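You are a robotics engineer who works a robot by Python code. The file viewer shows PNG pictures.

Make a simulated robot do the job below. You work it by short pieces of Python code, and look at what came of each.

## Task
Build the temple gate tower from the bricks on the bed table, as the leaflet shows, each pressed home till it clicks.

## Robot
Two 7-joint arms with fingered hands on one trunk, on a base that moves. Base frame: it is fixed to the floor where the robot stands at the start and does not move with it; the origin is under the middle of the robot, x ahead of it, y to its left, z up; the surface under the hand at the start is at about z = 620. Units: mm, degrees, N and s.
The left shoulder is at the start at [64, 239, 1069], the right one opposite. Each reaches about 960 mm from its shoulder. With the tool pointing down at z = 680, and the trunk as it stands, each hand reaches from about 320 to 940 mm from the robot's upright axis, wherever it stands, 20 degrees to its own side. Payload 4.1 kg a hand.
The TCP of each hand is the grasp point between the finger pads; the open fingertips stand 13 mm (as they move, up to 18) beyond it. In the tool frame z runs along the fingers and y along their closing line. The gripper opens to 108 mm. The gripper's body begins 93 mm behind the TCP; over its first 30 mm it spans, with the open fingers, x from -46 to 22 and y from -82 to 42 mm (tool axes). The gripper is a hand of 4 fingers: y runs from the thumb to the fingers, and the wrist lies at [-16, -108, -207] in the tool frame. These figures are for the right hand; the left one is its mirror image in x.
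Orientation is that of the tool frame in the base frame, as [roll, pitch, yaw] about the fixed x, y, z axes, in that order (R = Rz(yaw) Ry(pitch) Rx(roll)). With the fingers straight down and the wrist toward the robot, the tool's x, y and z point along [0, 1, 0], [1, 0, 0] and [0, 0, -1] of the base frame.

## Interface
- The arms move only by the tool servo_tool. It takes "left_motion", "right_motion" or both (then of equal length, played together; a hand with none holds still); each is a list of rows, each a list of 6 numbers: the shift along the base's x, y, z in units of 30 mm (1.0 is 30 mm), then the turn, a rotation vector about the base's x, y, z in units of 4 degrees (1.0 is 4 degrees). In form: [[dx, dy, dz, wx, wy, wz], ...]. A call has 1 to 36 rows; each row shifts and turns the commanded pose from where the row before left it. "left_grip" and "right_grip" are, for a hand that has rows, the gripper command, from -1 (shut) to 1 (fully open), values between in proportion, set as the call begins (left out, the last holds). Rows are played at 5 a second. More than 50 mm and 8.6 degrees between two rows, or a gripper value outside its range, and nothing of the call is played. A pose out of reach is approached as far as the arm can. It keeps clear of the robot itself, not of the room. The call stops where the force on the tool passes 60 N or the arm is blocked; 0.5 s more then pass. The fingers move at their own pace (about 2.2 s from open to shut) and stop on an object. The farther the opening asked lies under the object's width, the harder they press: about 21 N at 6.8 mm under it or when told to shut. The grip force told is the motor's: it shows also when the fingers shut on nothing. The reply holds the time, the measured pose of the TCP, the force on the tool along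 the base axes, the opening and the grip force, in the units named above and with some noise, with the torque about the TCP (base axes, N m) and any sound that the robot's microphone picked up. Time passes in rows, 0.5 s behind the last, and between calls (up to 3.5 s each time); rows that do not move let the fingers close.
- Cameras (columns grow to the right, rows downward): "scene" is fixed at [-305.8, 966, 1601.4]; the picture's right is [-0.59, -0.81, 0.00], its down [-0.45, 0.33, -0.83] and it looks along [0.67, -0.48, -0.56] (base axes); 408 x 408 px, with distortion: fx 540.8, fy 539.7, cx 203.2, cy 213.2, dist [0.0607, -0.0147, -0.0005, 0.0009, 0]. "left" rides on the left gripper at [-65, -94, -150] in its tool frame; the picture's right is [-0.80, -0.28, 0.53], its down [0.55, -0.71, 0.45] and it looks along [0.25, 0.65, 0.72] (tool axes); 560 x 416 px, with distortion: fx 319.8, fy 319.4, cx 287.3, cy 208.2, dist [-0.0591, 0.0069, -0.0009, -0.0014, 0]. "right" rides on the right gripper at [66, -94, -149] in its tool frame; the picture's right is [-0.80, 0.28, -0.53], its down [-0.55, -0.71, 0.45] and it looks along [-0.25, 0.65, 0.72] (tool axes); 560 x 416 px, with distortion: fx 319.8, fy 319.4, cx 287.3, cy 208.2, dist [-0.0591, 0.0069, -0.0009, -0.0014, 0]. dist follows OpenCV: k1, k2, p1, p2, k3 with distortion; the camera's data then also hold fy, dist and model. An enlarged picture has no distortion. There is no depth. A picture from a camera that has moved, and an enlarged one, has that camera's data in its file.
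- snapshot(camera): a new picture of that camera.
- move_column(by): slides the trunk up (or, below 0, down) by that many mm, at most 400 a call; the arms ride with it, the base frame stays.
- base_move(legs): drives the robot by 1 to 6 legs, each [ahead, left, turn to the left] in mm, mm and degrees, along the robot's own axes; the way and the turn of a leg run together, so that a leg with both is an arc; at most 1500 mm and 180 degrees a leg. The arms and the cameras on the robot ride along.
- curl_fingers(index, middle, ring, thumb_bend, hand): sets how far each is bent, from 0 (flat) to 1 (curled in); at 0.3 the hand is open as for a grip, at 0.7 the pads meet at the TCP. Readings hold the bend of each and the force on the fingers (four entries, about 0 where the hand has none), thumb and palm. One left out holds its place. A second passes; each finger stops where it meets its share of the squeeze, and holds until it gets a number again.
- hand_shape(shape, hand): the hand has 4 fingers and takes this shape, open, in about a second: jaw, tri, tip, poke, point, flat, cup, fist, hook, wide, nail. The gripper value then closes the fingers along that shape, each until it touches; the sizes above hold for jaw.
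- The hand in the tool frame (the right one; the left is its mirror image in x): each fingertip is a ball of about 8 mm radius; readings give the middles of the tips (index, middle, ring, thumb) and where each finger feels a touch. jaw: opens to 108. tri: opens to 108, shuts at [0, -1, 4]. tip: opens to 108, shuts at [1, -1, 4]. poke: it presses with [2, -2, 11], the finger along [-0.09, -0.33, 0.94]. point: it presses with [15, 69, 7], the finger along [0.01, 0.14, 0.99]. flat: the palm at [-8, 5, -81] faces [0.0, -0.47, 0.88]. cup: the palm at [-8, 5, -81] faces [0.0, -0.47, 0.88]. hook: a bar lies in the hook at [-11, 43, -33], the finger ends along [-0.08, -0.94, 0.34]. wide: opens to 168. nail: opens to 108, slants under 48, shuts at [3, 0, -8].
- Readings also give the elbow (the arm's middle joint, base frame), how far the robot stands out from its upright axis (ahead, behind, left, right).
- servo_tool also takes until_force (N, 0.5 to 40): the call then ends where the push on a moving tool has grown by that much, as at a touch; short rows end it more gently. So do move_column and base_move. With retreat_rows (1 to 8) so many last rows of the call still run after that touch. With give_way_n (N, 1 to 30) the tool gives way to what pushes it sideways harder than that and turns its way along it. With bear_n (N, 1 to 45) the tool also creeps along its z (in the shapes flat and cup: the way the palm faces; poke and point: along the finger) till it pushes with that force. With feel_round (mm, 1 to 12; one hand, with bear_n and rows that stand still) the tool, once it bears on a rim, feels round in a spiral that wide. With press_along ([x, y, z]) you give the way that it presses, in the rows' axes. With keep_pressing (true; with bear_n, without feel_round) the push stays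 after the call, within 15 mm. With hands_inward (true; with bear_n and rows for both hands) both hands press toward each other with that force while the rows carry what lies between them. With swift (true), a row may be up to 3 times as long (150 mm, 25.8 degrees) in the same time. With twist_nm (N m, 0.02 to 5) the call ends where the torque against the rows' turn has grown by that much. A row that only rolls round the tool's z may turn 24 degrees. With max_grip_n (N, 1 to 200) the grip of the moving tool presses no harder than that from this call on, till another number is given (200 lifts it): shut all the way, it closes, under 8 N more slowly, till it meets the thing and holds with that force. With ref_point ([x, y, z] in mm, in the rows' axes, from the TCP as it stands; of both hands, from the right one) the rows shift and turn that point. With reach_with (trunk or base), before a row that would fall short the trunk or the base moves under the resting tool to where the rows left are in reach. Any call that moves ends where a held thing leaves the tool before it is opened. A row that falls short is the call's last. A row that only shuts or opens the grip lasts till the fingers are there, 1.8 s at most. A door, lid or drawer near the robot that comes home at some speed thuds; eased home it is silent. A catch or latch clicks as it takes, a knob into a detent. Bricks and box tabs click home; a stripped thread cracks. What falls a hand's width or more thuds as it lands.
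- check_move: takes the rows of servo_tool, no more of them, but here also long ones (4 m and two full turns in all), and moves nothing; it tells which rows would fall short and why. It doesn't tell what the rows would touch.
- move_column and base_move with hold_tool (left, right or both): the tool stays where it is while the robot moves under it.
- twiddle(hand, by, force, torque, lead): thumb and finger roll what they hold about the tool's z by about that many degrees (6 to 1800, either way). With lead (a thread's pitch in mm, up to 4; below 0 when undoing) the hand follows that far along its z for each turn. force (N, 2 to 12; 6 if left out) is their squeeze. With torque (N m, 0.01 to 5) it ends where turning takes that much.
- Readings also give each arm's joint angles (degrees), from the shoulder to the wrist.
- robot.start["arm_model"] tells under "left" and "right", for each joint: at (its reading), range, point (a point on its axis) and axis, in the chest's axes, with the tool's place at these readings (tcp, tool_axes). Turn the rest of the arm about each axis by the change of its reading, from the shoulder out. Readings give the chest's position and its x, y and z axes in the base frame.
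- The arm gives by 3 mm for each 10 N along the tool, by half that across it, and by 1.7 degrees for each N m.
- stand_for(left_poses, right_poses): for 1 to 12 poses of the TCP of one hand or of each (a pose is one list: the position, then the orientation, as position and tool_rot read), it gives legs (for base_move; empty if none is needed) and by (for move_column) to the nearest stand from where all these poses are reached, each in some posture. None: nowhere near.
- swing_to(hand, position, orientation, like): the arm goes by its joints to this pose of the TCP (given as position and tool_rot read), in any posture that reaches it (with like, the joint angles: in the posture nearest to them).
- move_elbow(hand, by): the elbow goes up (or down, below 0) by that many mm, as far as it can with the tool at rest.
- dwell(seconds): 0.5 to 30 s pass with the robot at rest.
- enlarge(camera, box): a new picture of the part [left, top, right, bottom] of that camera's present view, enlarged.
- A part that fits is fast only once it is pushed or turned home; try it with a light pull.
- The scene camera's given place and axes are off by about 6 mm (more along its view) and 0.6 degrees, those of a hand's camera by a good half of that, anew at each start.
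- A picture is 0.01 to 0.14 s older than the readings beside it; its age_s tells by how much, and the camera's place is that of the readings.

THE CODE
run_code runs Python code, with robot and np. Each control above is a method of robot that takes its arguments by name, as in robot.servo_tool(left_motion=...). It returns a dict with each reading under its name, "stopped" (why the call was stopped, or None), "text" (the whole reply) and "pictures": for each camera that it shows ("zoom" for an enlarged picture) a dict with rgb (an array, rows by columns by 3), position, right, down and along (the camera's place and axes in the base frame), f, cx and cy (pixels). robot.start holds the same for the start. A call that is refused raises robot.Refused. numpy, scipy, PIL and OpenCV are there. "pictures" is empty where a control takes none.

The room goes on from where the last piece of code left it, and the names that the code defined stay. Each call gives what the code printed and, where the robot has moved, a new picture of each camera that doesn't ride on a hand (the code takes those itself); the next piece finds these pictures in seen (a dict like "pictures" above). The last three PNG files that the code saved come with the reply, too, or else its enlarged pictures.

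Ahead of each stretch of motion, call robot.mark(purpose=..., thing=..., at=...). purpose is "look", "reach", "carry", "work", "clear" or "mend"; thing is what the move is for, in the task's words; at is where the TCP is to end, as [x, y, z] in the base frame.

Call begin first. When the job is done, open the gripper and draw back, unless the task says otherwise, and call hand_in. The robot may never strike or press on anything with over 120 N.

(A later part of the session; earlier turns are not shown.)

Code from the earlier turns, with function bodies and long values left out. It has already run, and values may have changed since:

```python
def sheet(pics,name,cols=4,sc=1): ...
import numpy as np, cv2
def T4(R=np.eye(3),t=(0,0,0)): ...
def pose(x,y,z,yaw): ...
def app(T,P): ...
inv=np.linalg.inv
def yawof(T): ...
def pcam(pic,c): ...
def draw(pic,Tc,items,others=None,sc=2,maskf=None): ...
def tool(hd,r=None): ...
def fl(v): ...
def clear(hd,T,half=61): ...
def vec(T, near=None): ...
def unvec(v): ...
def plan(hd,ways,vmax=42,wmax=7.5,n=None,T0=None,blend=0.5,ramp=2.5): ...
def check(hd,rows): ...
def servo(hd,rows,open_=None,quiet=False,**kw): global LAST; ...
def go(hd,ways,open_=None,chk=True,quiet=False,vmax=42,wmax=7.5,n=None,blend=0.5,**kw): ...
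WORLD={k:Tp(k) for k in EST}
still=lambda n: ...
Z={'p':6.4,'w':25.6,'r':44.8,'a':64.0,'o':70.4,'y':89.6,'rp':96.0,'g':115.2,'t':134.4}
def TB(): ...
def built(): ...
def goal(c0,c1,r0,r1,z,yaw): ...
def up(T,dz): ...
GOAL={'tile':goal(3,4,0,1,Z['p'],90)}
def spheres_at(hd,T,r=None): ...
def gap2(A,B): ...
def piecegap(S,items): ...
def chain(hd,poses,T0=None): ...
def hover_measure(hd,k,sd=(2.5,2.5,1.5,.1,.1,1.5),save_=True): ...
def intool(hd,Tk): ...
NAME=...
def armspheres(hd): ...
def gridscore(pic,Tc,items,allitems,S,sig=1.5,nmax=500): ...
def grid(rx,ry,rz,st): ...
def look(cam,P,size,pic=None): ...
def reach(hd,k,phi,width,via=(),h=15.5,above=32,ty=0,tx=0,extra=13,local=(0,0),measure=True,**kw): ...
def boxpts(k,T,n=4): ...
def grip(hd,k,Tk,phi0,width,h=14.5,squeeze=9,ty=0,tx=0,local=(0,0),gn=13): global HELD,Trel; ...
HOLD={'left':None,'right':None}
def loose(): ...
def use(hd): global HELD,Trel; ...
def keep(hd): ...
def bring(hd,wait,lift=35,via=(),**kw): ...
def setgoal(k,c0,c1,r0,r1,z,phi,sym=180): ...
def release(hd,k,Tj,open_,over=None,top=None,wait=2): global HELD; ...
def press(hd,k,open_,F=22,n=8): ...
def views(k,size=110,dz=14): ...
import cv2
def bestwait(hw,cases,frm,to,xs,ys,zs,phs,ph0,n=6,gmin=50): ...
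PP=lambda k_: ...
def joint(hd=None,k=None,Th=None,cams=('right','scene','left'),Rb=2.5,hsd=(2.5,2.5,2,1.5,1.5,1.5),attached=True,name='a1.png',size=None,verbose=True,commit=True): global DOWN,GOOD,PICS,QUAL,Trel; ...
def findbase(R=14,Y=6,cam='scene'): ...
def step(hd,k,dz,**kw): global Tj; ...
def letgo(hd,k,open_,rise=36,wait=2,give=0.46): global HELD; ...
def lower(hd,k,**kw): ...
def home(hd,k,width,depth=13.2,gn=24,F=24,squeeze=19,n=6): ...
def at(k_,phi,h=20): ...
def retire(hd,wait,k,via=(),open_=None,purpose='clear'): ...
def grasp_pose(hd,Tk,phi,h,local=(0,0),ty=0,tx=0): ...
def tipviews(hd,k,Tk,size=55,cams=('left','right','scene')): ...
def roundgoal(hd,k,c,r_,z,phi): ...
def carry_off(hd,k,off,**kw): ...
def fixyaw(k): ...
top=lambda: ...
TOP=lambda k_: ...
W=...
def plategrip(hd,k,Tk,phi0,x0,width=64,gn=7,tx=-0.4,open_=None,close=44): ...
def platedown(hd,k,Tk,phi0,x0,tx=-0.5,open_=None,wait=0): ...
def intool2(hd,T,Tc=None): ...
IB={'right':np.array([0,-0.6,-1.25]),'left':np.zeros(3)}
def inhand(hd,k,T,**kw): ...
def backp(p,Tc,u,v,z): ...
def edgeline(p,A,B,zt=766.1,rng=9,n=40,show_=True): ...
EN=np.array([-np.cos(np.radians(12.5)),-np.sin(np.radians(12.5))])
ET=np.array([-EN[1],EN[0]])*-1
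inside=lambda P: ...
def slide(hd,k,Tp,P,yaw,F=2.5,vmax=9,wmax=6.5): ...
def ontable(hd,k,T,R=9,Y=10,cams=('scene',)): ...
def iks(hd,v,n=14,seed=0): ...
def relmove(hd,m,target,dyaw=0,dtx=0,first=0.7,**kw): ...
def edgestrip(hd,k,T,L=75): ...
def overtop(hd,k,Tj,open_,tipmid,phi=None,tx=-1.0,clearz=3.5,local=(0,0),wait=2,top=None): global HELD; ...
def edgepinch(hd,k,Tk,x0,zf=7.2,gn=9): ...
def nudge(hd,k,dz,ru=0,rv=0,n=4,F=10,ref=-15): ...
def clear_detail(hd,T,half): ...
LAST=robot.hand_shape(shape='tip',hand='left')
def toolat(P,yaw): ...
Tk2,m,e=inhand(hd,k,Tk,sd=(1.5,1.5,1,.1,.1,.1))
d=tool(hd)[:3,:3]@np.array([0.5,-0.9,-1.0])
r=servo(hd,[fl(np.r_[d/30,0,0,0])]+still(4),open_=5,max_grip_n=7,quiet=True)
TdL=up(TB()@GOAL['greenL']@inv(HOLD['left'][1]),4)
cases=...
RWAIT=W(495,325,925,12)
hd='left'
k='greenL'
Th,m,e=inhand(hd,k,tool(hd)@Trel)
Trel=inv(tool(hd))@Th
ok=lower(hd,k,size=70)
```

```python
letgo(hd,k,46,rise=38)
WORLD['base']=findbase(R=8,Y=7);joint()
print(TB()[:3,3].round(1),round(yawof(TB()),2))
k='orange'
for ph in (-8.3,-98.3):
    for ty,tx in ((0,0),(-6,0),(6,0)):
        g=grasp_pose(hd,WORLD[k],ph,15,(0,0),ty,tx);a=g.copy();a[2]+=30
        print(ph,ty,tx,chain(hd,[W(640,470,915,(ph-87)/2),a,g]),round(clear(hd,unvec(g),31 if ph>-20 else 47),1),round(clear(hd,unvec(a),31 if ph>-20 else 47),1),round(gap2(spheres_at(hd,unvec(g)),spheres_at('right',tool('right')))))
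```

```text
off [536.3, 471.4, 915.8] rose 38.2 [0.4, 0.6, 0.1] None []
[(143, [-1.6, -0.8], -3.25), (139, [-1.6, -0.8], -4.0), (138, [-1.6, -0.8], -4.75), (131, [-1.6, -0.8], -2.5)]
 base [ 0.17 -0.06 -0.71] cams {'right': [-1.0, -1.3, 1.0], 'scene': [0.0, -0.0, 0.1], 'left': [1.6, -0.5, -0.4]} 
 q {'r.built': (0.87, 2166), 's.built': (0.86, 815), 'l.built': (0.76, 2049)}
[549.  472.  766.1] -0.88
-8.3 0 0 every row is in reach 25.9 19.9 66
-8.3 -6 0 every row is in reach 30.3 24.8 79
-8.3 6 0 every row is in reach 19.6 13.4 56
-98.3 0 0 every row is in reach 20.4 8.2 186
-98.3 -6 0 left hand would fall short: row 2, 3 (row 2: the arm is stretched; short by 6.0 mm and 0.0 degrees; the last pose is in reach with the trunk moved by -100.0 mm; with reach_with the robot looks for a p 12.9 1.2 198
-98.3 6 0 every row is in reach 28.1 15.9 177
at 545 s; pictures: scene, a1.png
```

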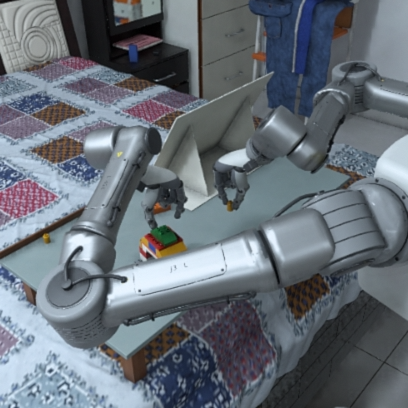

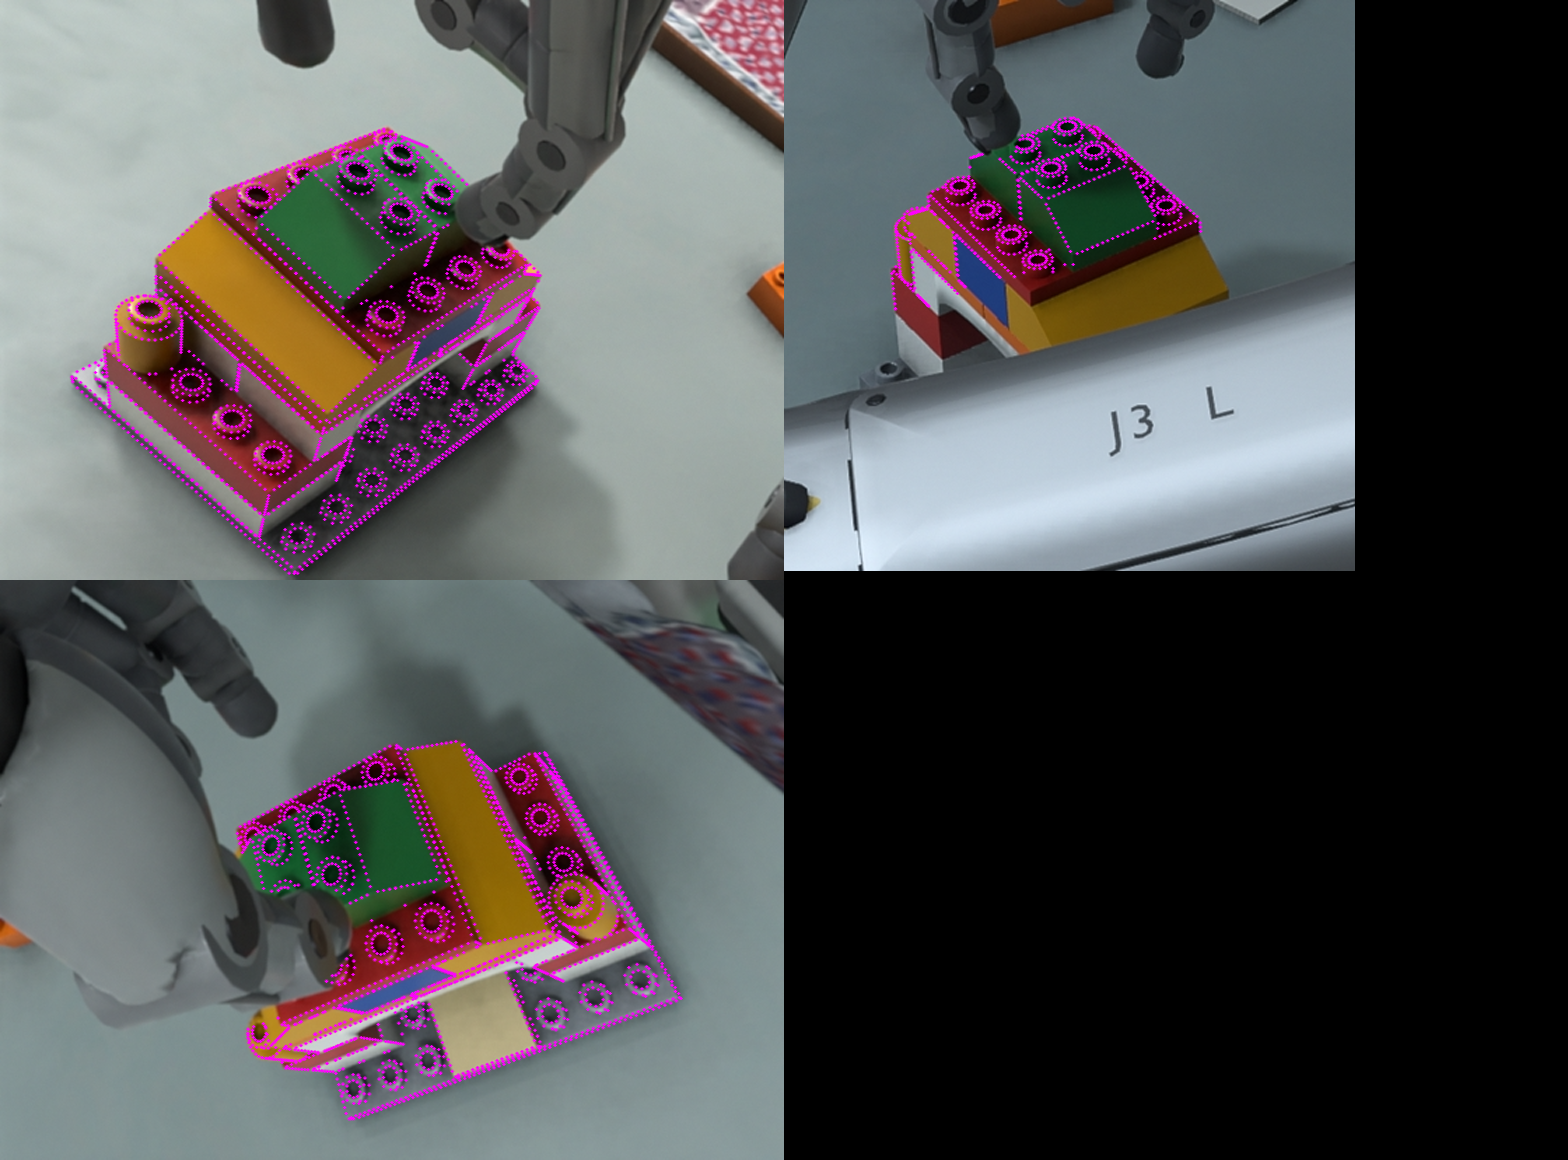

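```python
a=vec(tool(hd));a[0]+=50;a[1]+=6;a[2]+=4;a[3]+=10
via=[a,W(680,460,900,-40,-4),W(755,375,835,-12,-6)]
Tk=reach(hd,k,-8.3,32,via=via,h=15,ty=-6,above=28,extra=14,quiet=True,max_grip_n=10)
print(LAST['left_position'],LAST['left_tool_rot'],LAST['left_fingertips'],LAST['left_elbow'],LAST['stopped'])
```

```text
gaps: other hand 56 fingers (np.float64(15.4), 'orange') rows 14
  orange seen [-0.92 -0.65  0.68 -0.01  0.01  0.02] (np.float64(4.18), 0.9, 363)
 in tool [ 4.48 -1.51 45.46]
[772.8, 353.3, 811.5] [-179.9, 6.2, 81.7] [[-0.3, 30.9, 3.9], [9.7, -4.0, -49.6], [27.2, -7.1, -60.0], [2.2, -30.4, 3.2]] [396.6, 600.4, 950.9] None
at 548 s; pictures: scene, a1.png
```

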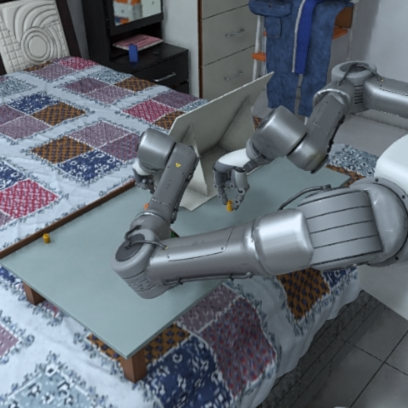

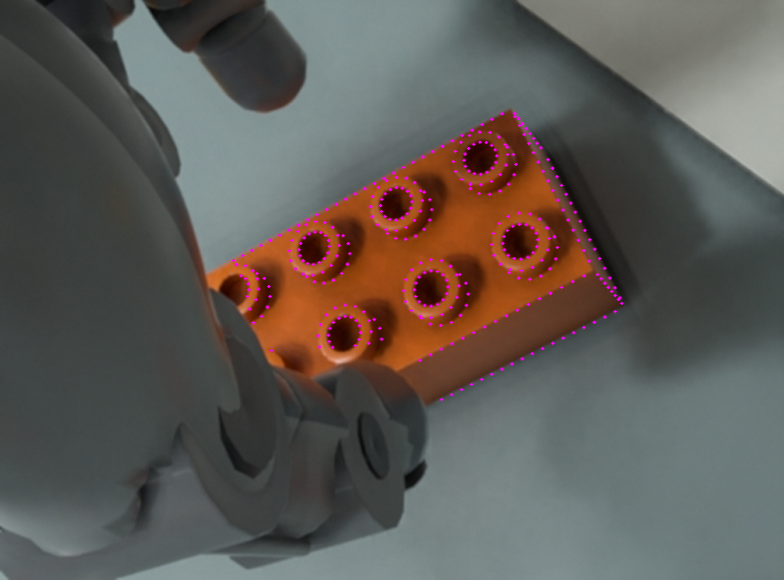

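```python
A=armspheres('left');print(piecegap(A,built()))
A2=A.copy();A2[:,2]-=30;print(piecegap(A2,built()))
print(LAST['left_joint angles'])
p=robot.snapshot(camera='right')['pictures']['right'];from PIL import Image
Image.fromarray(cv2.resize(p['rgb'],None,fx=1.8,fy=1.8,interpolation=cv2.INTER_CUBIC)).save('a1.png')
```

```text
(np.float64(42.1), 'greenL')
(np.float64(13.1), 'greenL')
[50.0, 34.8, -44.9, 90.1, 38.0, -70.1, 46.5]
at 548 s; pictures: a1.png
```

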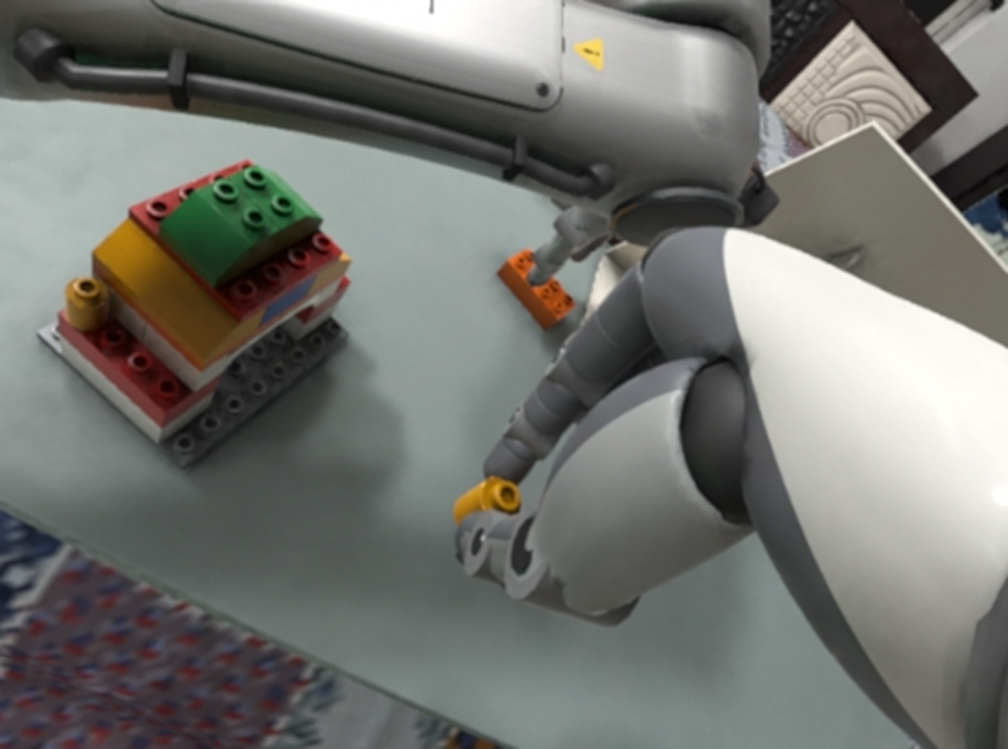

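```python
LAST=robot.move_elbow(hand='left',by=45);print(LAST['left_elbow'],LAST['left_position'],LAST['stopped'],piecegap(armspheres('left'),built()))
Tk=hover_measure(hd,k,save_=False)
Th=grip(hd,k,Tk,-8.3,32,h=14.6,ty=-6,local=(0,0.6),gn=10)
print(piecegap(armspheres('left'),built()))
Th,m,e=inhand(hd,k,Th)
M=intool2(hd,Th);M[:3,3]+=IB[hd];print(app(inv(M),np.array([t for t in LAST['left_touch'] if t is not None])).round(1))
Trel=inv(tool(hd))@Th;keep(hd)
```

```text
[408.8, 628.8, 995.9] [772.7, 353.6, 811.8] None (np.float64(69.2), 'greenR')
  orange seen [-0.92 -0.63  0.72 -0.01  0.01  0.02] (np.float64(4.17), 0.89, 367)
 down [771.7, 354.9, 784.4] want [771.5 353.3 784.4]
t 552.5 stopped: None | pos [771.8, 355.1, 784.2] rot [-179.9, 6.2, 81.7] F [0.5, 0.0, 0.4] M [0.01, -0.04, 0.04] gap 31.2 grip 9.9
   tips [[0.6, 21.3, 3.5], [8.8, -4.6, -53.8], [26.7, -6.6, -62.4], [0.1, -22.5, 2.5]] ff [7.4, 0.0, 0.1, 0.0, 7.4, 0.1] q [55.0, 40.9, -59.5, 89.6, 41.7, -60.0, 55.6] elbow [403.4, 624.6, 985.7]
   >> left_mean force: [-0.05, 0.17, 0.0]
   >> left_touch: [[0.0, 15.3, 4.4], -, -, [1.0, -15.7, 2.5]]
   >> right_mean force: [-0.07, -0.05, -0.08]
   >> right_touch: [[0.4, 8.4, 4.3], -, -, [-0.2, -7.9, 2.8]]
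   >> left joints allow a turn about the tool's z of: [90.0, -90.0]
 held orange [ 1.31 -0.44 -0.62 -0.37 -0.52 -0.88] (np.float64(3.96), 0.92, 342) in tool [-0.25  1.05 19.09]
(np.float64(47.9), 'greenR')
 piece in hand [ 1.39  0.92 18.85] [-5.74 -0.8   0.83] (0.91, 342)
[[-14.6  -0.2  14.3]
 [ 16.4  -1.   16.6]]
at 553 s; pictures: scene, a1.png
```

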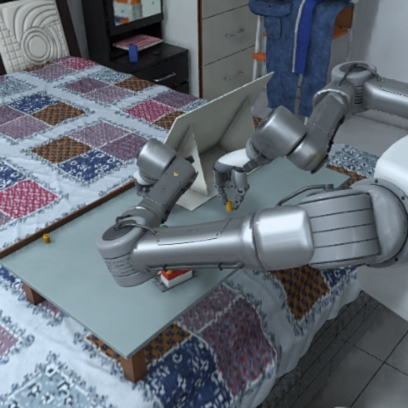

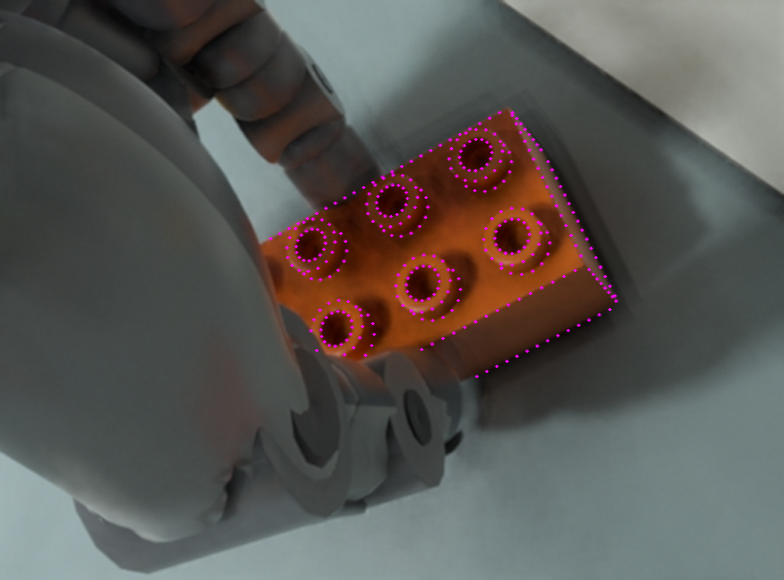

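```python
setgoal(k,2,5,2,3,Z['g'],-91)
carry_kw=dict(hover=13,top=14)
vt=vec(up(TB()@GOAL[k],13)@inv(Trel));v0=vec(tool(hd));a=v0.copy();a[2]+=28;b=vt.copy();b[2]+=14
ways=[a,W(745,385,848,-14,-6),W(672,465,915,-48,-6),b,vt];rows,Ts=plan(hd,ways,vmax=36,wmax=7)
t_=check(hd,rows);So=spheres_at('right',tool('right'));Pp=boxpts(k,np.eye(4),7)
g1=min(gap2(spheres_at(hd,T),So) for T in Ts);g2=min(piecegap(spheres_at(hd,T),built()) for T in Ts);g3=min(piecegap(np.c_[app(T@Trel,Pp),np.zeros(len(Pp))],built()) for T in Ts);g4=min(clear(hd,T,24) for T in Ts)
print(t_[:60],round(g1),g2,g3,round(g4),len(rows));assert 'every row is in reach' in t_ and g1>25 and g2[0]>4 and g3[0]>6 and g4>12
robot.mark(purpose='carry',thing=NAME[k],at=fl(vt[:3]-[0,0,13]))
r=servo(hd,rows,quiet=True);print(r['left_position'],r['stopped'],r['left_elbow'],r['left_touch'])
Th,m,e=inhand(hd,k,tool(hd)@Trel,sd=(1.5,1.5,1.5,3,3,1.5));Trel=inv(tool(hd))@Th
Tj=joint(hd,k)
if GOOD: keep(hd)
```

```text
goal orange hand heading -90.1 yaw 90
every row is in reach
left fingertips at the last pose, as n 63 (np.float64(15.3), 'greenR') (np.float64(8.7), 'greenR') 29 16
[550.6, 474.0, 912.1] None [301.7, 770.1, 1103.5] [[0.0, 15.0, 4.4], None, None, [1.0, -14.7, 3.2]]
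 piece in hand [ 1.55  1.1  18.75] [-5.92 -0.49  0.32] (0.88, 345)
 in hand [ 0.    0.01  0.03 -0.03 -0.05  0.03] 0.88
 scene left out 7 1.0
 base [0.48 0.2  0.13] cams {'right': [-0.5, -1.1, 0.9], 'left': [-0.2, 1.0, 0.4]} 
 q {'r.built': (0.85, 2543), 'r.held': (0.87, 914), 'l.built': (0.74, 2830), 'l.held': (0.76, 672)}
ERR orange [ 0.35  0.49 12.98 -0.2  -0.78  0.54] sd [0.62 0.62 0.05 0.15 0.1  0.16]
at 556 s; pictures: scene, a1.png
```

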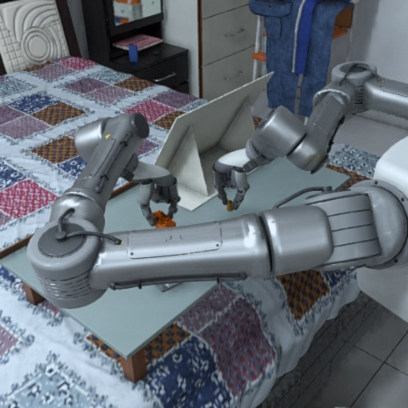

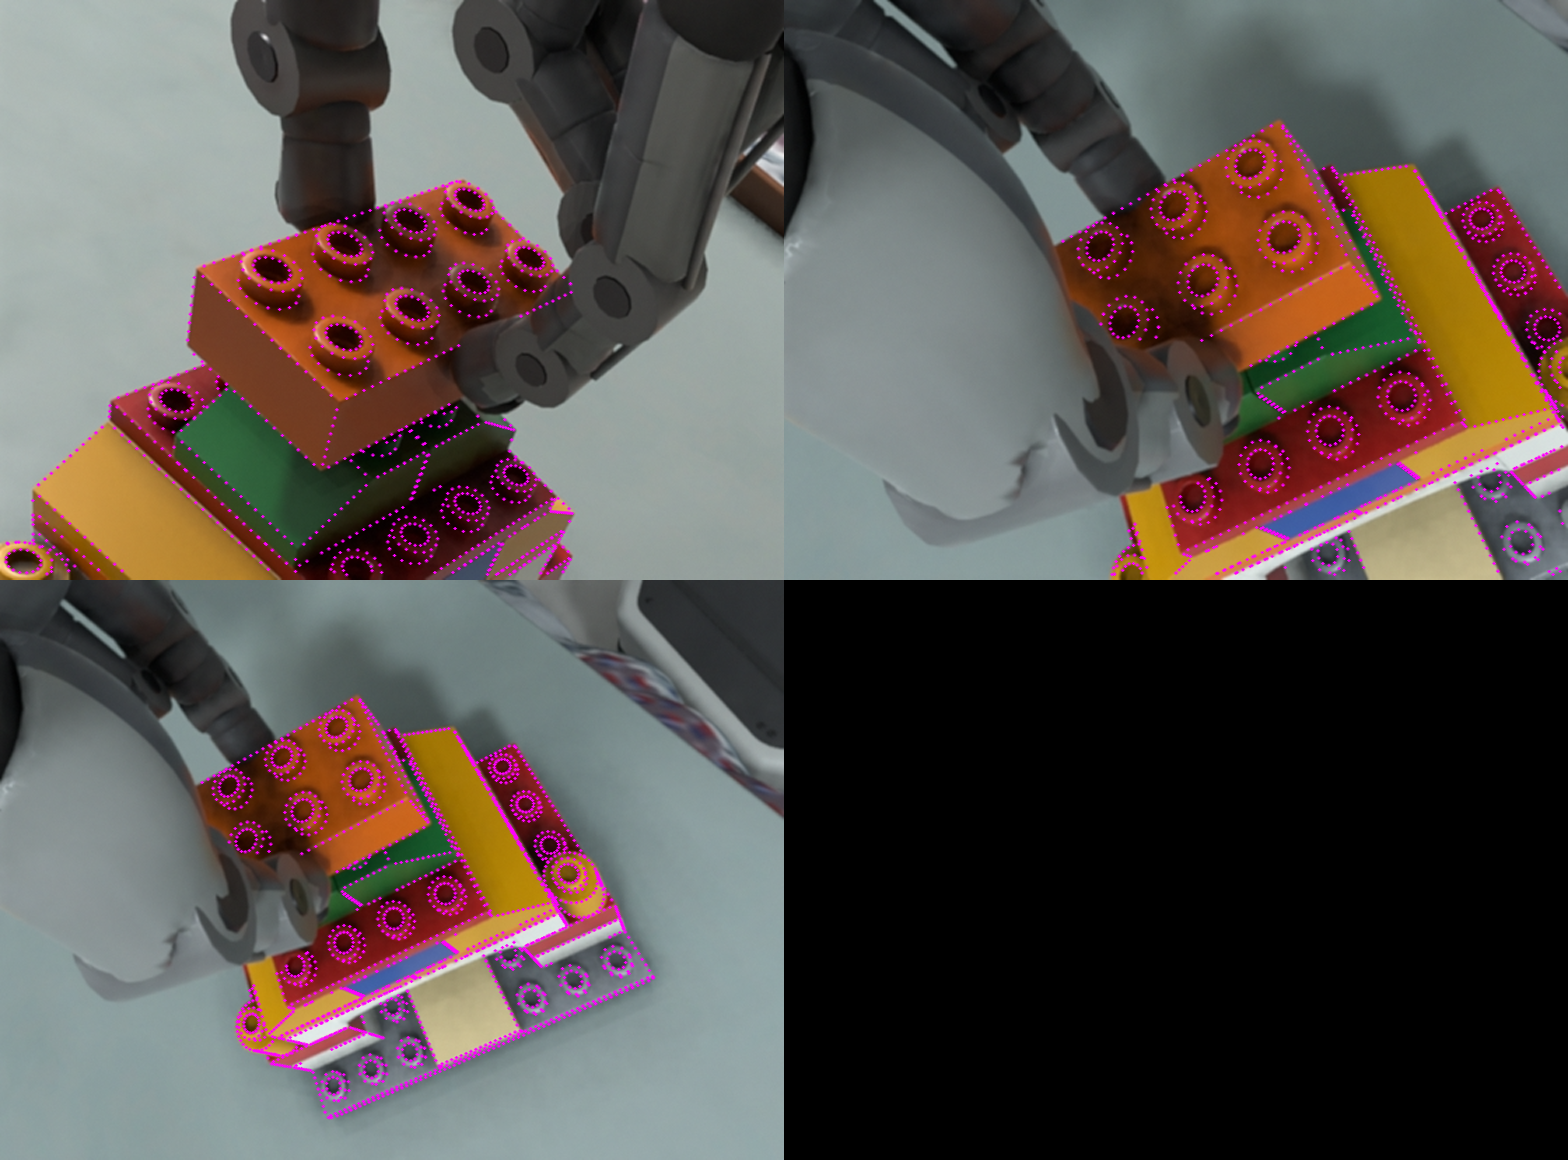

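```python
ok=lower(hd,k)
print(LAST['left_touch'],LAST['left_finger forces'])
if ok: c,Tk=home(hd,k,32,depth=12,F=19,squeeze=15,gn=18);print(LAST['left_touch'],LAST['left_fingertips'])
```

```text
pos [551.4, 471.5, 907.0] F [-0.1, 0.0, 0.0] grip 10.2 None 
 in hand [-1.61  2.3  -0.11  0.15  0.31 -0.23] 0.89
 scene left out 20 0.9
 base [-0.02  0.11 -0.13] cams {'right': [-0.5, -1.0, 1.1], 'left': [0.4, 1.0, 0.1]} 
 q {'r.built': (0.87, 2534), 'r.held': (0.88, 922), 'l.built': (0.77, 2528), 'l.held': (0.81, 660)}
ERR orange [ 0.45 -0.5   6.75 -0.33  0.11  0.17] sd [0.62 0.62 0.05 0.15 0.09 0.16]
pos [550.6, 471.3, 903.3] F [0.1, 0.0, 1.8] grip 9.9 None 
 in hand [ 0.91  1.23  0.68  0.42  0.46 -0.17] 0.94
 scene left out 8 1.0
 base [ 0.13 -0.19  0.07] cams {'right': [-0.2, -0.8, 0.9], 'left': [-0.1, 1.1, 0.5]} 
 q {'r.built': (0.87, 2552), 'r.held': (0.88, 930), 'l.built': (0.73, 2480), 'l.held': (0.85, 654)}
ERR orange [ 0.29  0.11  3.44 -0.04 -0.06  0.02] sd [0.62 0.62 0.05 0.15 0.09 0.15]
in the lead-in: True
[[0.5, 15.7, 3.9], None, None, [0.7, -16.1, 2.7]] [8.4, 0.0, 0.1, 0.0, 8.9, 0.0]
press [550.9, 471.6, 898.0] F [0.2, 1.4, 18.6] grip 18.5 gap 28.8 None CLICK
 scene left out 0 0.0
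 base [-0.11  0.07 -0.  ] cams {'right': [-0.7, -0.7, -0.2], 'left': [0.8, 0.7, -0.2]} 
 q {'r.built': (0.88, 2606), 'r.held': (0.89, 910), 'l.built': (0.71, 2348), 'l.held': (0.86, 656)}
ERR orange [ 0.29  0.12 -0.05 -0.23 -0.27 -0.54] sd [0.62 0.62 0.05 0.15 0.09 0.15]
[[-0.5, 15.5, 3.7], None, None, [0.9, -15.1, 2.1]] [[-1.0, 20.7, 3.2], [9.0, -3.4, -65.1], [26.8, -5.3, -70.2], [1.1, -21.0, 2.3]]
at 561 s; pictures: scene, a1.png
```

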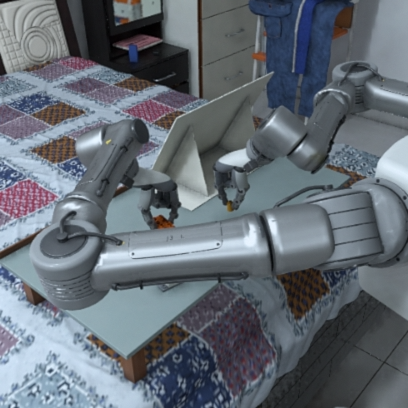

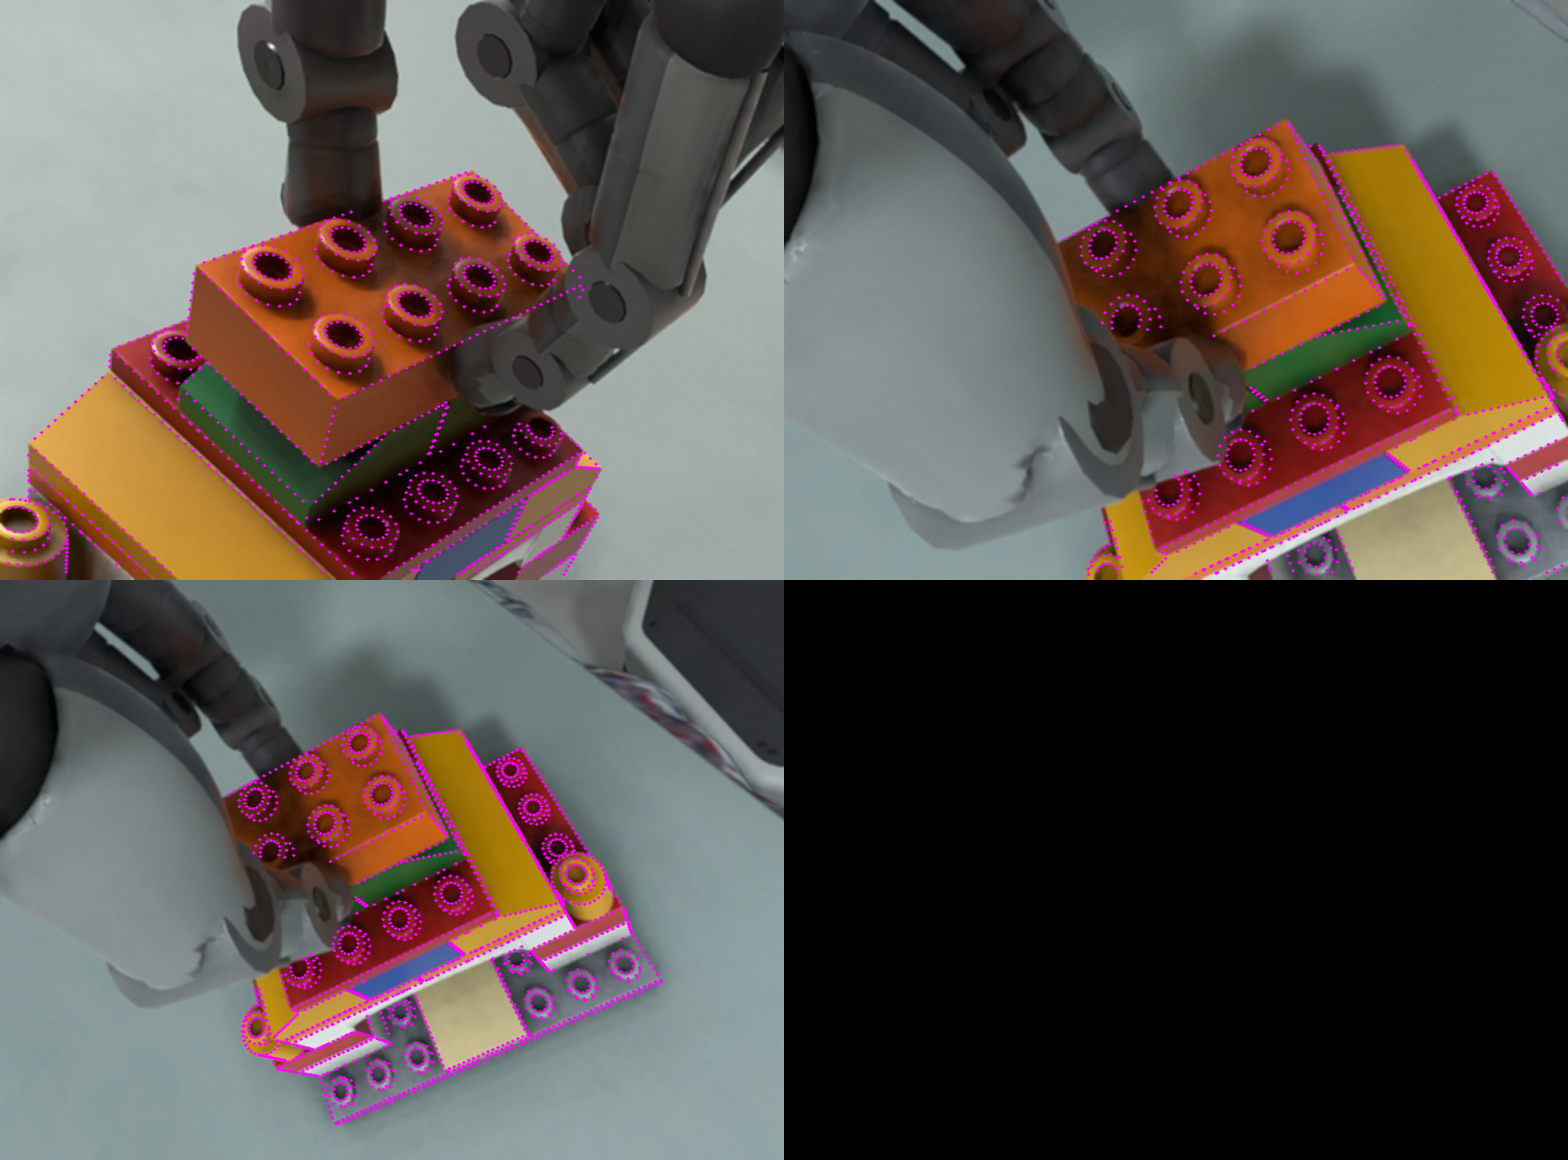

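```python
letgo(hd,k,44,rise=36)
joint(name='a2.png')
k='goldC'
a=vec(tool(hd));a[0]+=25;a[1]+=45;a[3]+=8
for ph in (-30,-20,-10,0):
    g=grasp_pose(hd,WORLD[k],ph,15);h_=g.copy();h_[2]+=30;print(ph,chain(hd,[a,W(720,610,885,(ph-40)/2),h_,g]))
```

```text
off [550.9, 470.8, 934.8] rose 36.8 [-0.6, -0.7, -0.3] None []
 scene left out 129 0.98
 base [-0.34 -0.2  -0.07] cams {'right': [-1.1, -0.7, 1.1], 'left': [1.5, 0.9, 0.4]} 
 q {'r.built': (0.86, 2246), 'l.built': (0.74, 1961)}
-30 every row is in reach
-20 every row is in reach
-10 every row is in reach
0 every row is in reach
at 563 s; pictures: scene, a2.png
```

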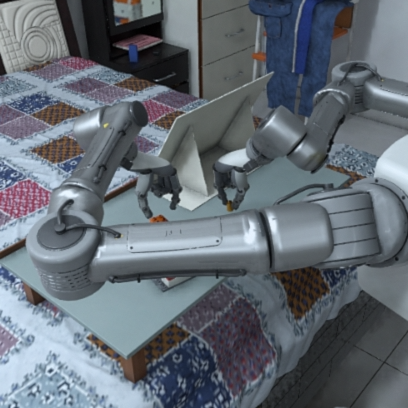

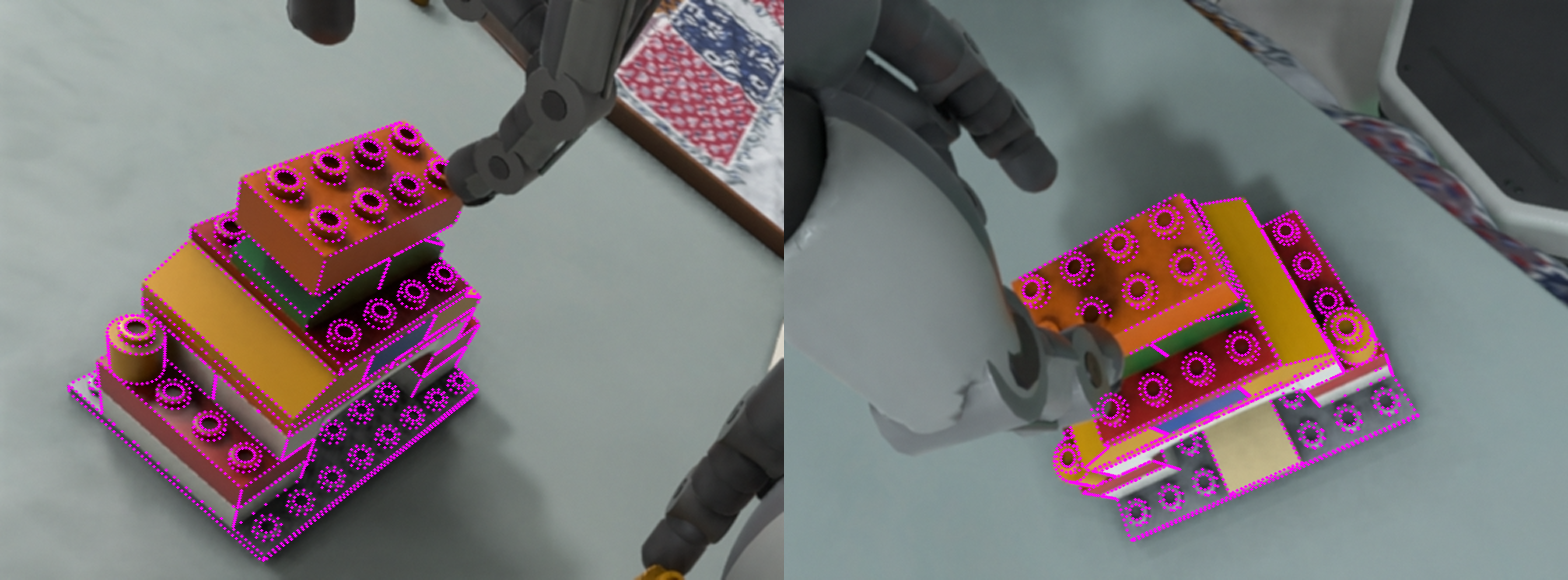

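```python
ph=-20
reach(hd,k,ph,15,via=[a,W(720,610,885,-38,-2)],h=15,above=30,extra=17,measure=False,quiet=True,max_grip_n=7)
print(LAST['left_position'],LAST['left_joint angles'],LAST['left_elbow'],LAST['left_fingertips'],piecegap(armspheres('left'),built()))
T=WORLD[k];z=look(hd,app(T,[0,0,12]),70);Gd=grid(14,14,1.6,0.8);sc=gridscore(z,z['Tc'],[(k,T)],[(k,T)],Gd,sig=1.8,nmax=250)-2.5*Gd[:,2]**2;print(Gd[sc.argmax()])
WORLD[k]=T4(t=Gd[sc.argmax()])@T
Tk=hover_measure(hd,k,sd=(1.5,1.5,0.5,.1,.1,.1));print(intool(hd,Tk),Tk[:3,3])
```

```text
gaps: other hand 62 fingers (np.float64(16.8), 'orange') rows 13
[819.3, 654.9, 814.4] [58.6, 55.8, -53.7, 61.8, 82.7, -50.1, -7.2] [374.6, 698.1, 1058.7] [[-0.2, 24.4, 4.0], [9.8, -3.5, -50.6], [26.5, -8.0, -59.8], [2.7, -24.4, 3.6]] (np.float64(196.2), 'orange')
[-0.8 -0.8  0.8]
  goldC seen [-0.73 -0.01  0.77  0.    0.02  0.  ] (np.float64(4.3), 0.63, 114)
[-3.05 -0.43 47.7 ] [817.54 652.12 767.72]
at 566 s; pictures: scene, a1.png
```

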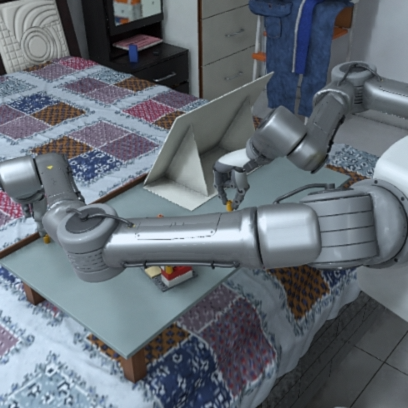

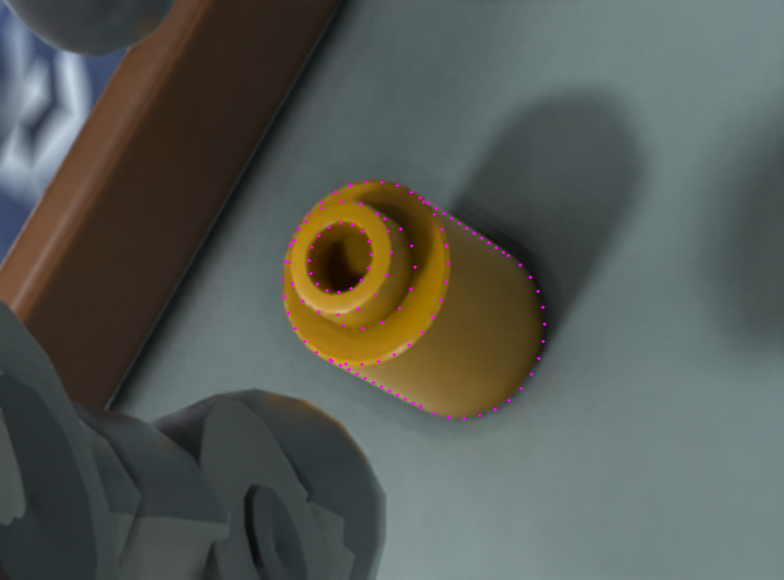

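```python
ims=[];G0=Tk[:2,3]
for c,sz in (('left',110),('right',160),('scene',130)):
    p=look(c,np.array([*(G0-EN*20),772.]),sz)
    if p is None: continue
    im=draw(p,p['Tc'],[(k,Tk if c=='left' else pose(819.1,652.9,766.1,0))],sc=1.4)
    z0=766.6 if c=='left' else 766.1
    for d,zz,col in ((20,0,(255,0,0)),(25,0,(0,255,0)),(30,0,(0,0,255)),(35,0,(255,255,0)),(30,15,(0,255,255)),(30,25,(255,255,255))):
        for uv in pcam(p,app(inv(p['Tc']),[[*(G0-EN*d+ET*s),z0+zz] for s in range(-60,61,6)])): cv2.circle(im,(int(uv[0]*1.4),int(uv[1]*1.4)),1,col,-1)
    ims.append(im)
sheet(ims,'a1.png',2);print(EN,ET)
```

```text
[-0.98 -0.22] [-0.22  0.98]
at 566 s; pictures: a1.png
```

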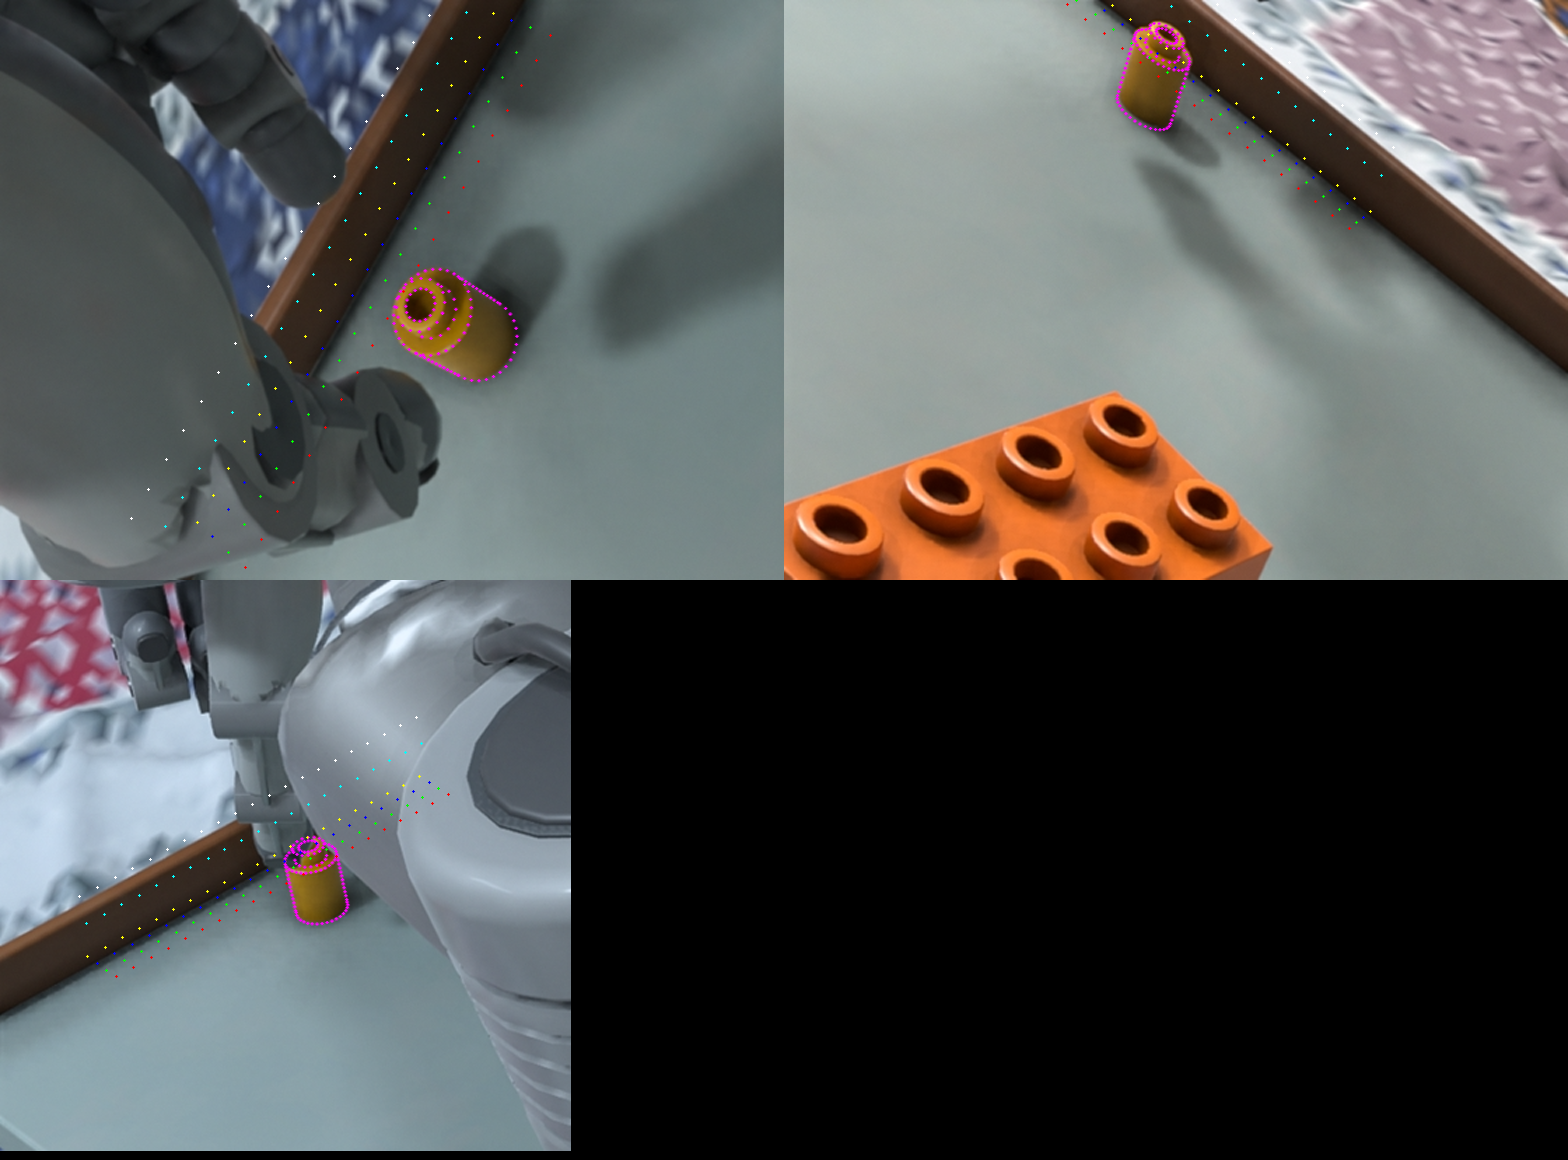

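```python
def rimgap(T,r=None):
    S=spheres_at(hd,T);d=30-((S[:,:2]-G0)@(-EN));z=S[:,2]-(766.1+17)
    return (np.hypot(np.maximum(d,0),np.maximum(z,0))-S[:,3]).min()
for ph in (-20,-35,-40,-45,-50,-60):
    g=grasp_pose(hd,pose(*Tk[:2,3],766.4,0),ph,14.7);print(ph,chain(hd,[g])[:110],round(rimgap(unvec(g)),1))
```

```text
-20 every row is in reach -2.7
-35 every row is in reach 1.1
-40 every row is in reach 2.9
-45 every row is in reach 4.9
-50 left hand would fall short: row 1 (row 1: the arm is stretched; short by 5.0 mm and 5.0 degrees; the last pose 7.2
-60 left hand would fall short: row 1 (row 1: the arm is stretched; short by 11.0 mm and 14.0 degrees; no clear po 12.0
at 566 s; pictures: scene
```

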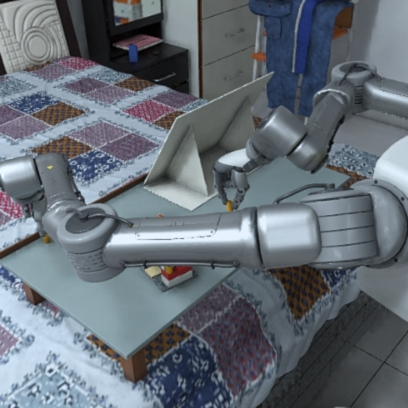

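```python
Tk=T4(t=tool(hd)[:3,:3]@(2.0*np.array([0.25,0.65,0.72])))@Tk;print(Tk[:3,3])
ph=-38;g=grasp_pose(hd,Tk,ph,14.7);a=g.copy();a[2]+=22
go(hd,[a,g],open_=24,vmax=8,wmax=6,until_force=3,quiet=True,blend=0.3);print(LAST['stopped'],LAST['left_position'],g.round(1),LAST['left_fingertips'],LAST.get('left_touch'),round(rimgap(tool(hd)),1))
Tk2,m,e=inhand(hd,k,Tk,sd=(1.5,1.5,1,.1,.1,.1));print(m+2.0*np.array([0.25,0.65,0.72]))
tipviews(hd,k,Tk2,cams=('left','right'))
```

```text
[818.93 652.14 766.27]
None [819.0, 653.6, 784.2] [819.4 652.3 784.  -38.    0.    0. ] [[-0.5, 18.7, 5.2], [9.8, -3.5, -50.6], [26.5, -8.0, -59.8], [0.8, -21.2, 3.5]] None 3.7
 piece in hand [ 0.56  0.75 17.53] [  0.03  -0.2  -37.45] (0.6, 111)
[ 1.06  2.05 18.97]
at 569 s; pictures: scene, a1.png
```

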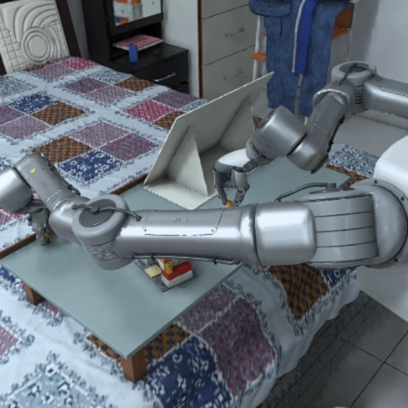

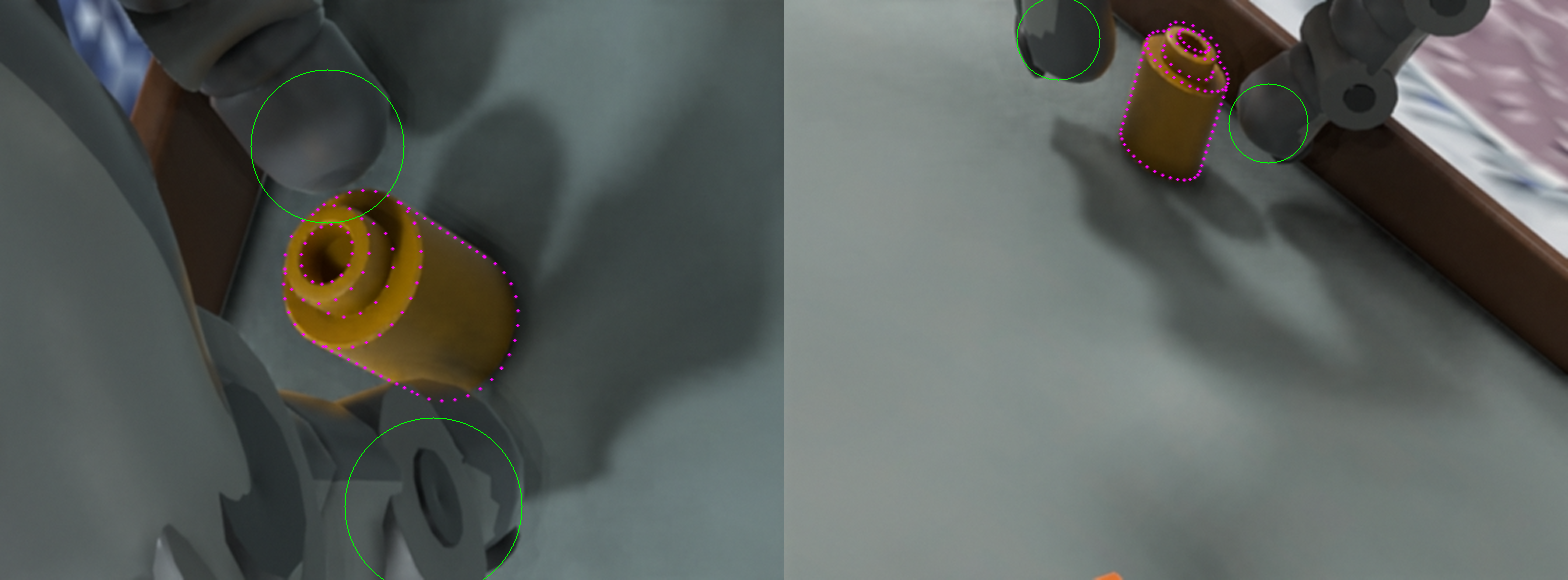

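```python
d=tool(hd)[:3,:3]@np.array([1.2,1.7,0.4])
r=servo(hd,[fl(np.r_[d/30,0,0,0])],quiet=True);print(r.get('left_touch'),r['left_ft_force'])
r=servo(hd,still(4),open_=5,max_grip_n=7,quiet=True);print(r['left_finger_gap'],r['left_grip_force'],r.get('left_touch'),r['left_fingertips'])
assert 11<r['left_finger_gap']<18
Th,m,e=inhand(hd,k,Tk2,sd=(1.5,1.5,1,1,1,.1));Trel=inv(tool(hd))@Th;HELD=k
sh=(-0.3-m[1])/0.65;print('along sight',sh);Trel[:3,3]+=np.clip(sh,-2.5,2.5)*np.array([0.25,0.65,0.72]);keep(hd)
GOAL['goldD']=goal(5,5,2,2,Z['t'],0);GOAL['goldC']=goal(2,2,2,2,Z['t'],0)
for phR in (44,60,75):
    cases=[('right',at('goldD',phR,12),boxpts('goldD',up(TB()@GOAL['goldD'],4)))];print(phR)
    bestwait('left',cases,tool('left')[:3,3],np.array([573,480,930.]),range(480,640,20),range(590,680,20),(935,955),(-85,-70,-55,-40,-25),-45,n=4)
```

```text
None [0.1, 1.0, -0.3]
14.1 7.0 [[-1.1, 7.2, 4.4], None, None, [-0.7, -8.9, 2.8]] [[-0.7, 12.2, 3.9], [9.0, -2.6, -60.6], [27.7, -5.4, -69.3], [0.4, -14.8, 2.9]]
 piece in hand [ 0.4   0.55 18.43] [ -0.8   -0.67 -37.62] (0.66, 83)
along sight -1.3043163035563425
44
   (0.4, [0.84], 229, 53, 418, 580, 610, 935, -40)
   (0.38, [0.84], 242, 71, 436, 580, 630, 935, -40)
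   (0.38, [0.81], 225, 63, 405, 600, 610, 935, -40)
   (0.36, [0.88], 263, 60, 497, 520, 630, 935, -40)
60
   (0.37, [0.94], 255, 62, 523, 500, 630, 935, -25)
   (0.37, [0.91], 245, 61, 497, 520, 630, 935, -25)
   (0.37, [0.88], 234, 52, 449, 560, 610, 955, -25)
   (0.36, [0.94], 295, 63, 561, 480, 630, 955, -40)
75
   (0.33, [0.84], 229, 63, 454, 560, 630, 935, -25)
   (0.32, [0.91], 267, 60, 550, 480, 630, 935, -25)
   (0.32, [0.84], 268, 55, 486, 540, 630, 955, -40)
   (0.32, [0.84], 236, 58, 474, 540, 630, 935, -25)
at 572 s; pictures: scene, a1.png
```

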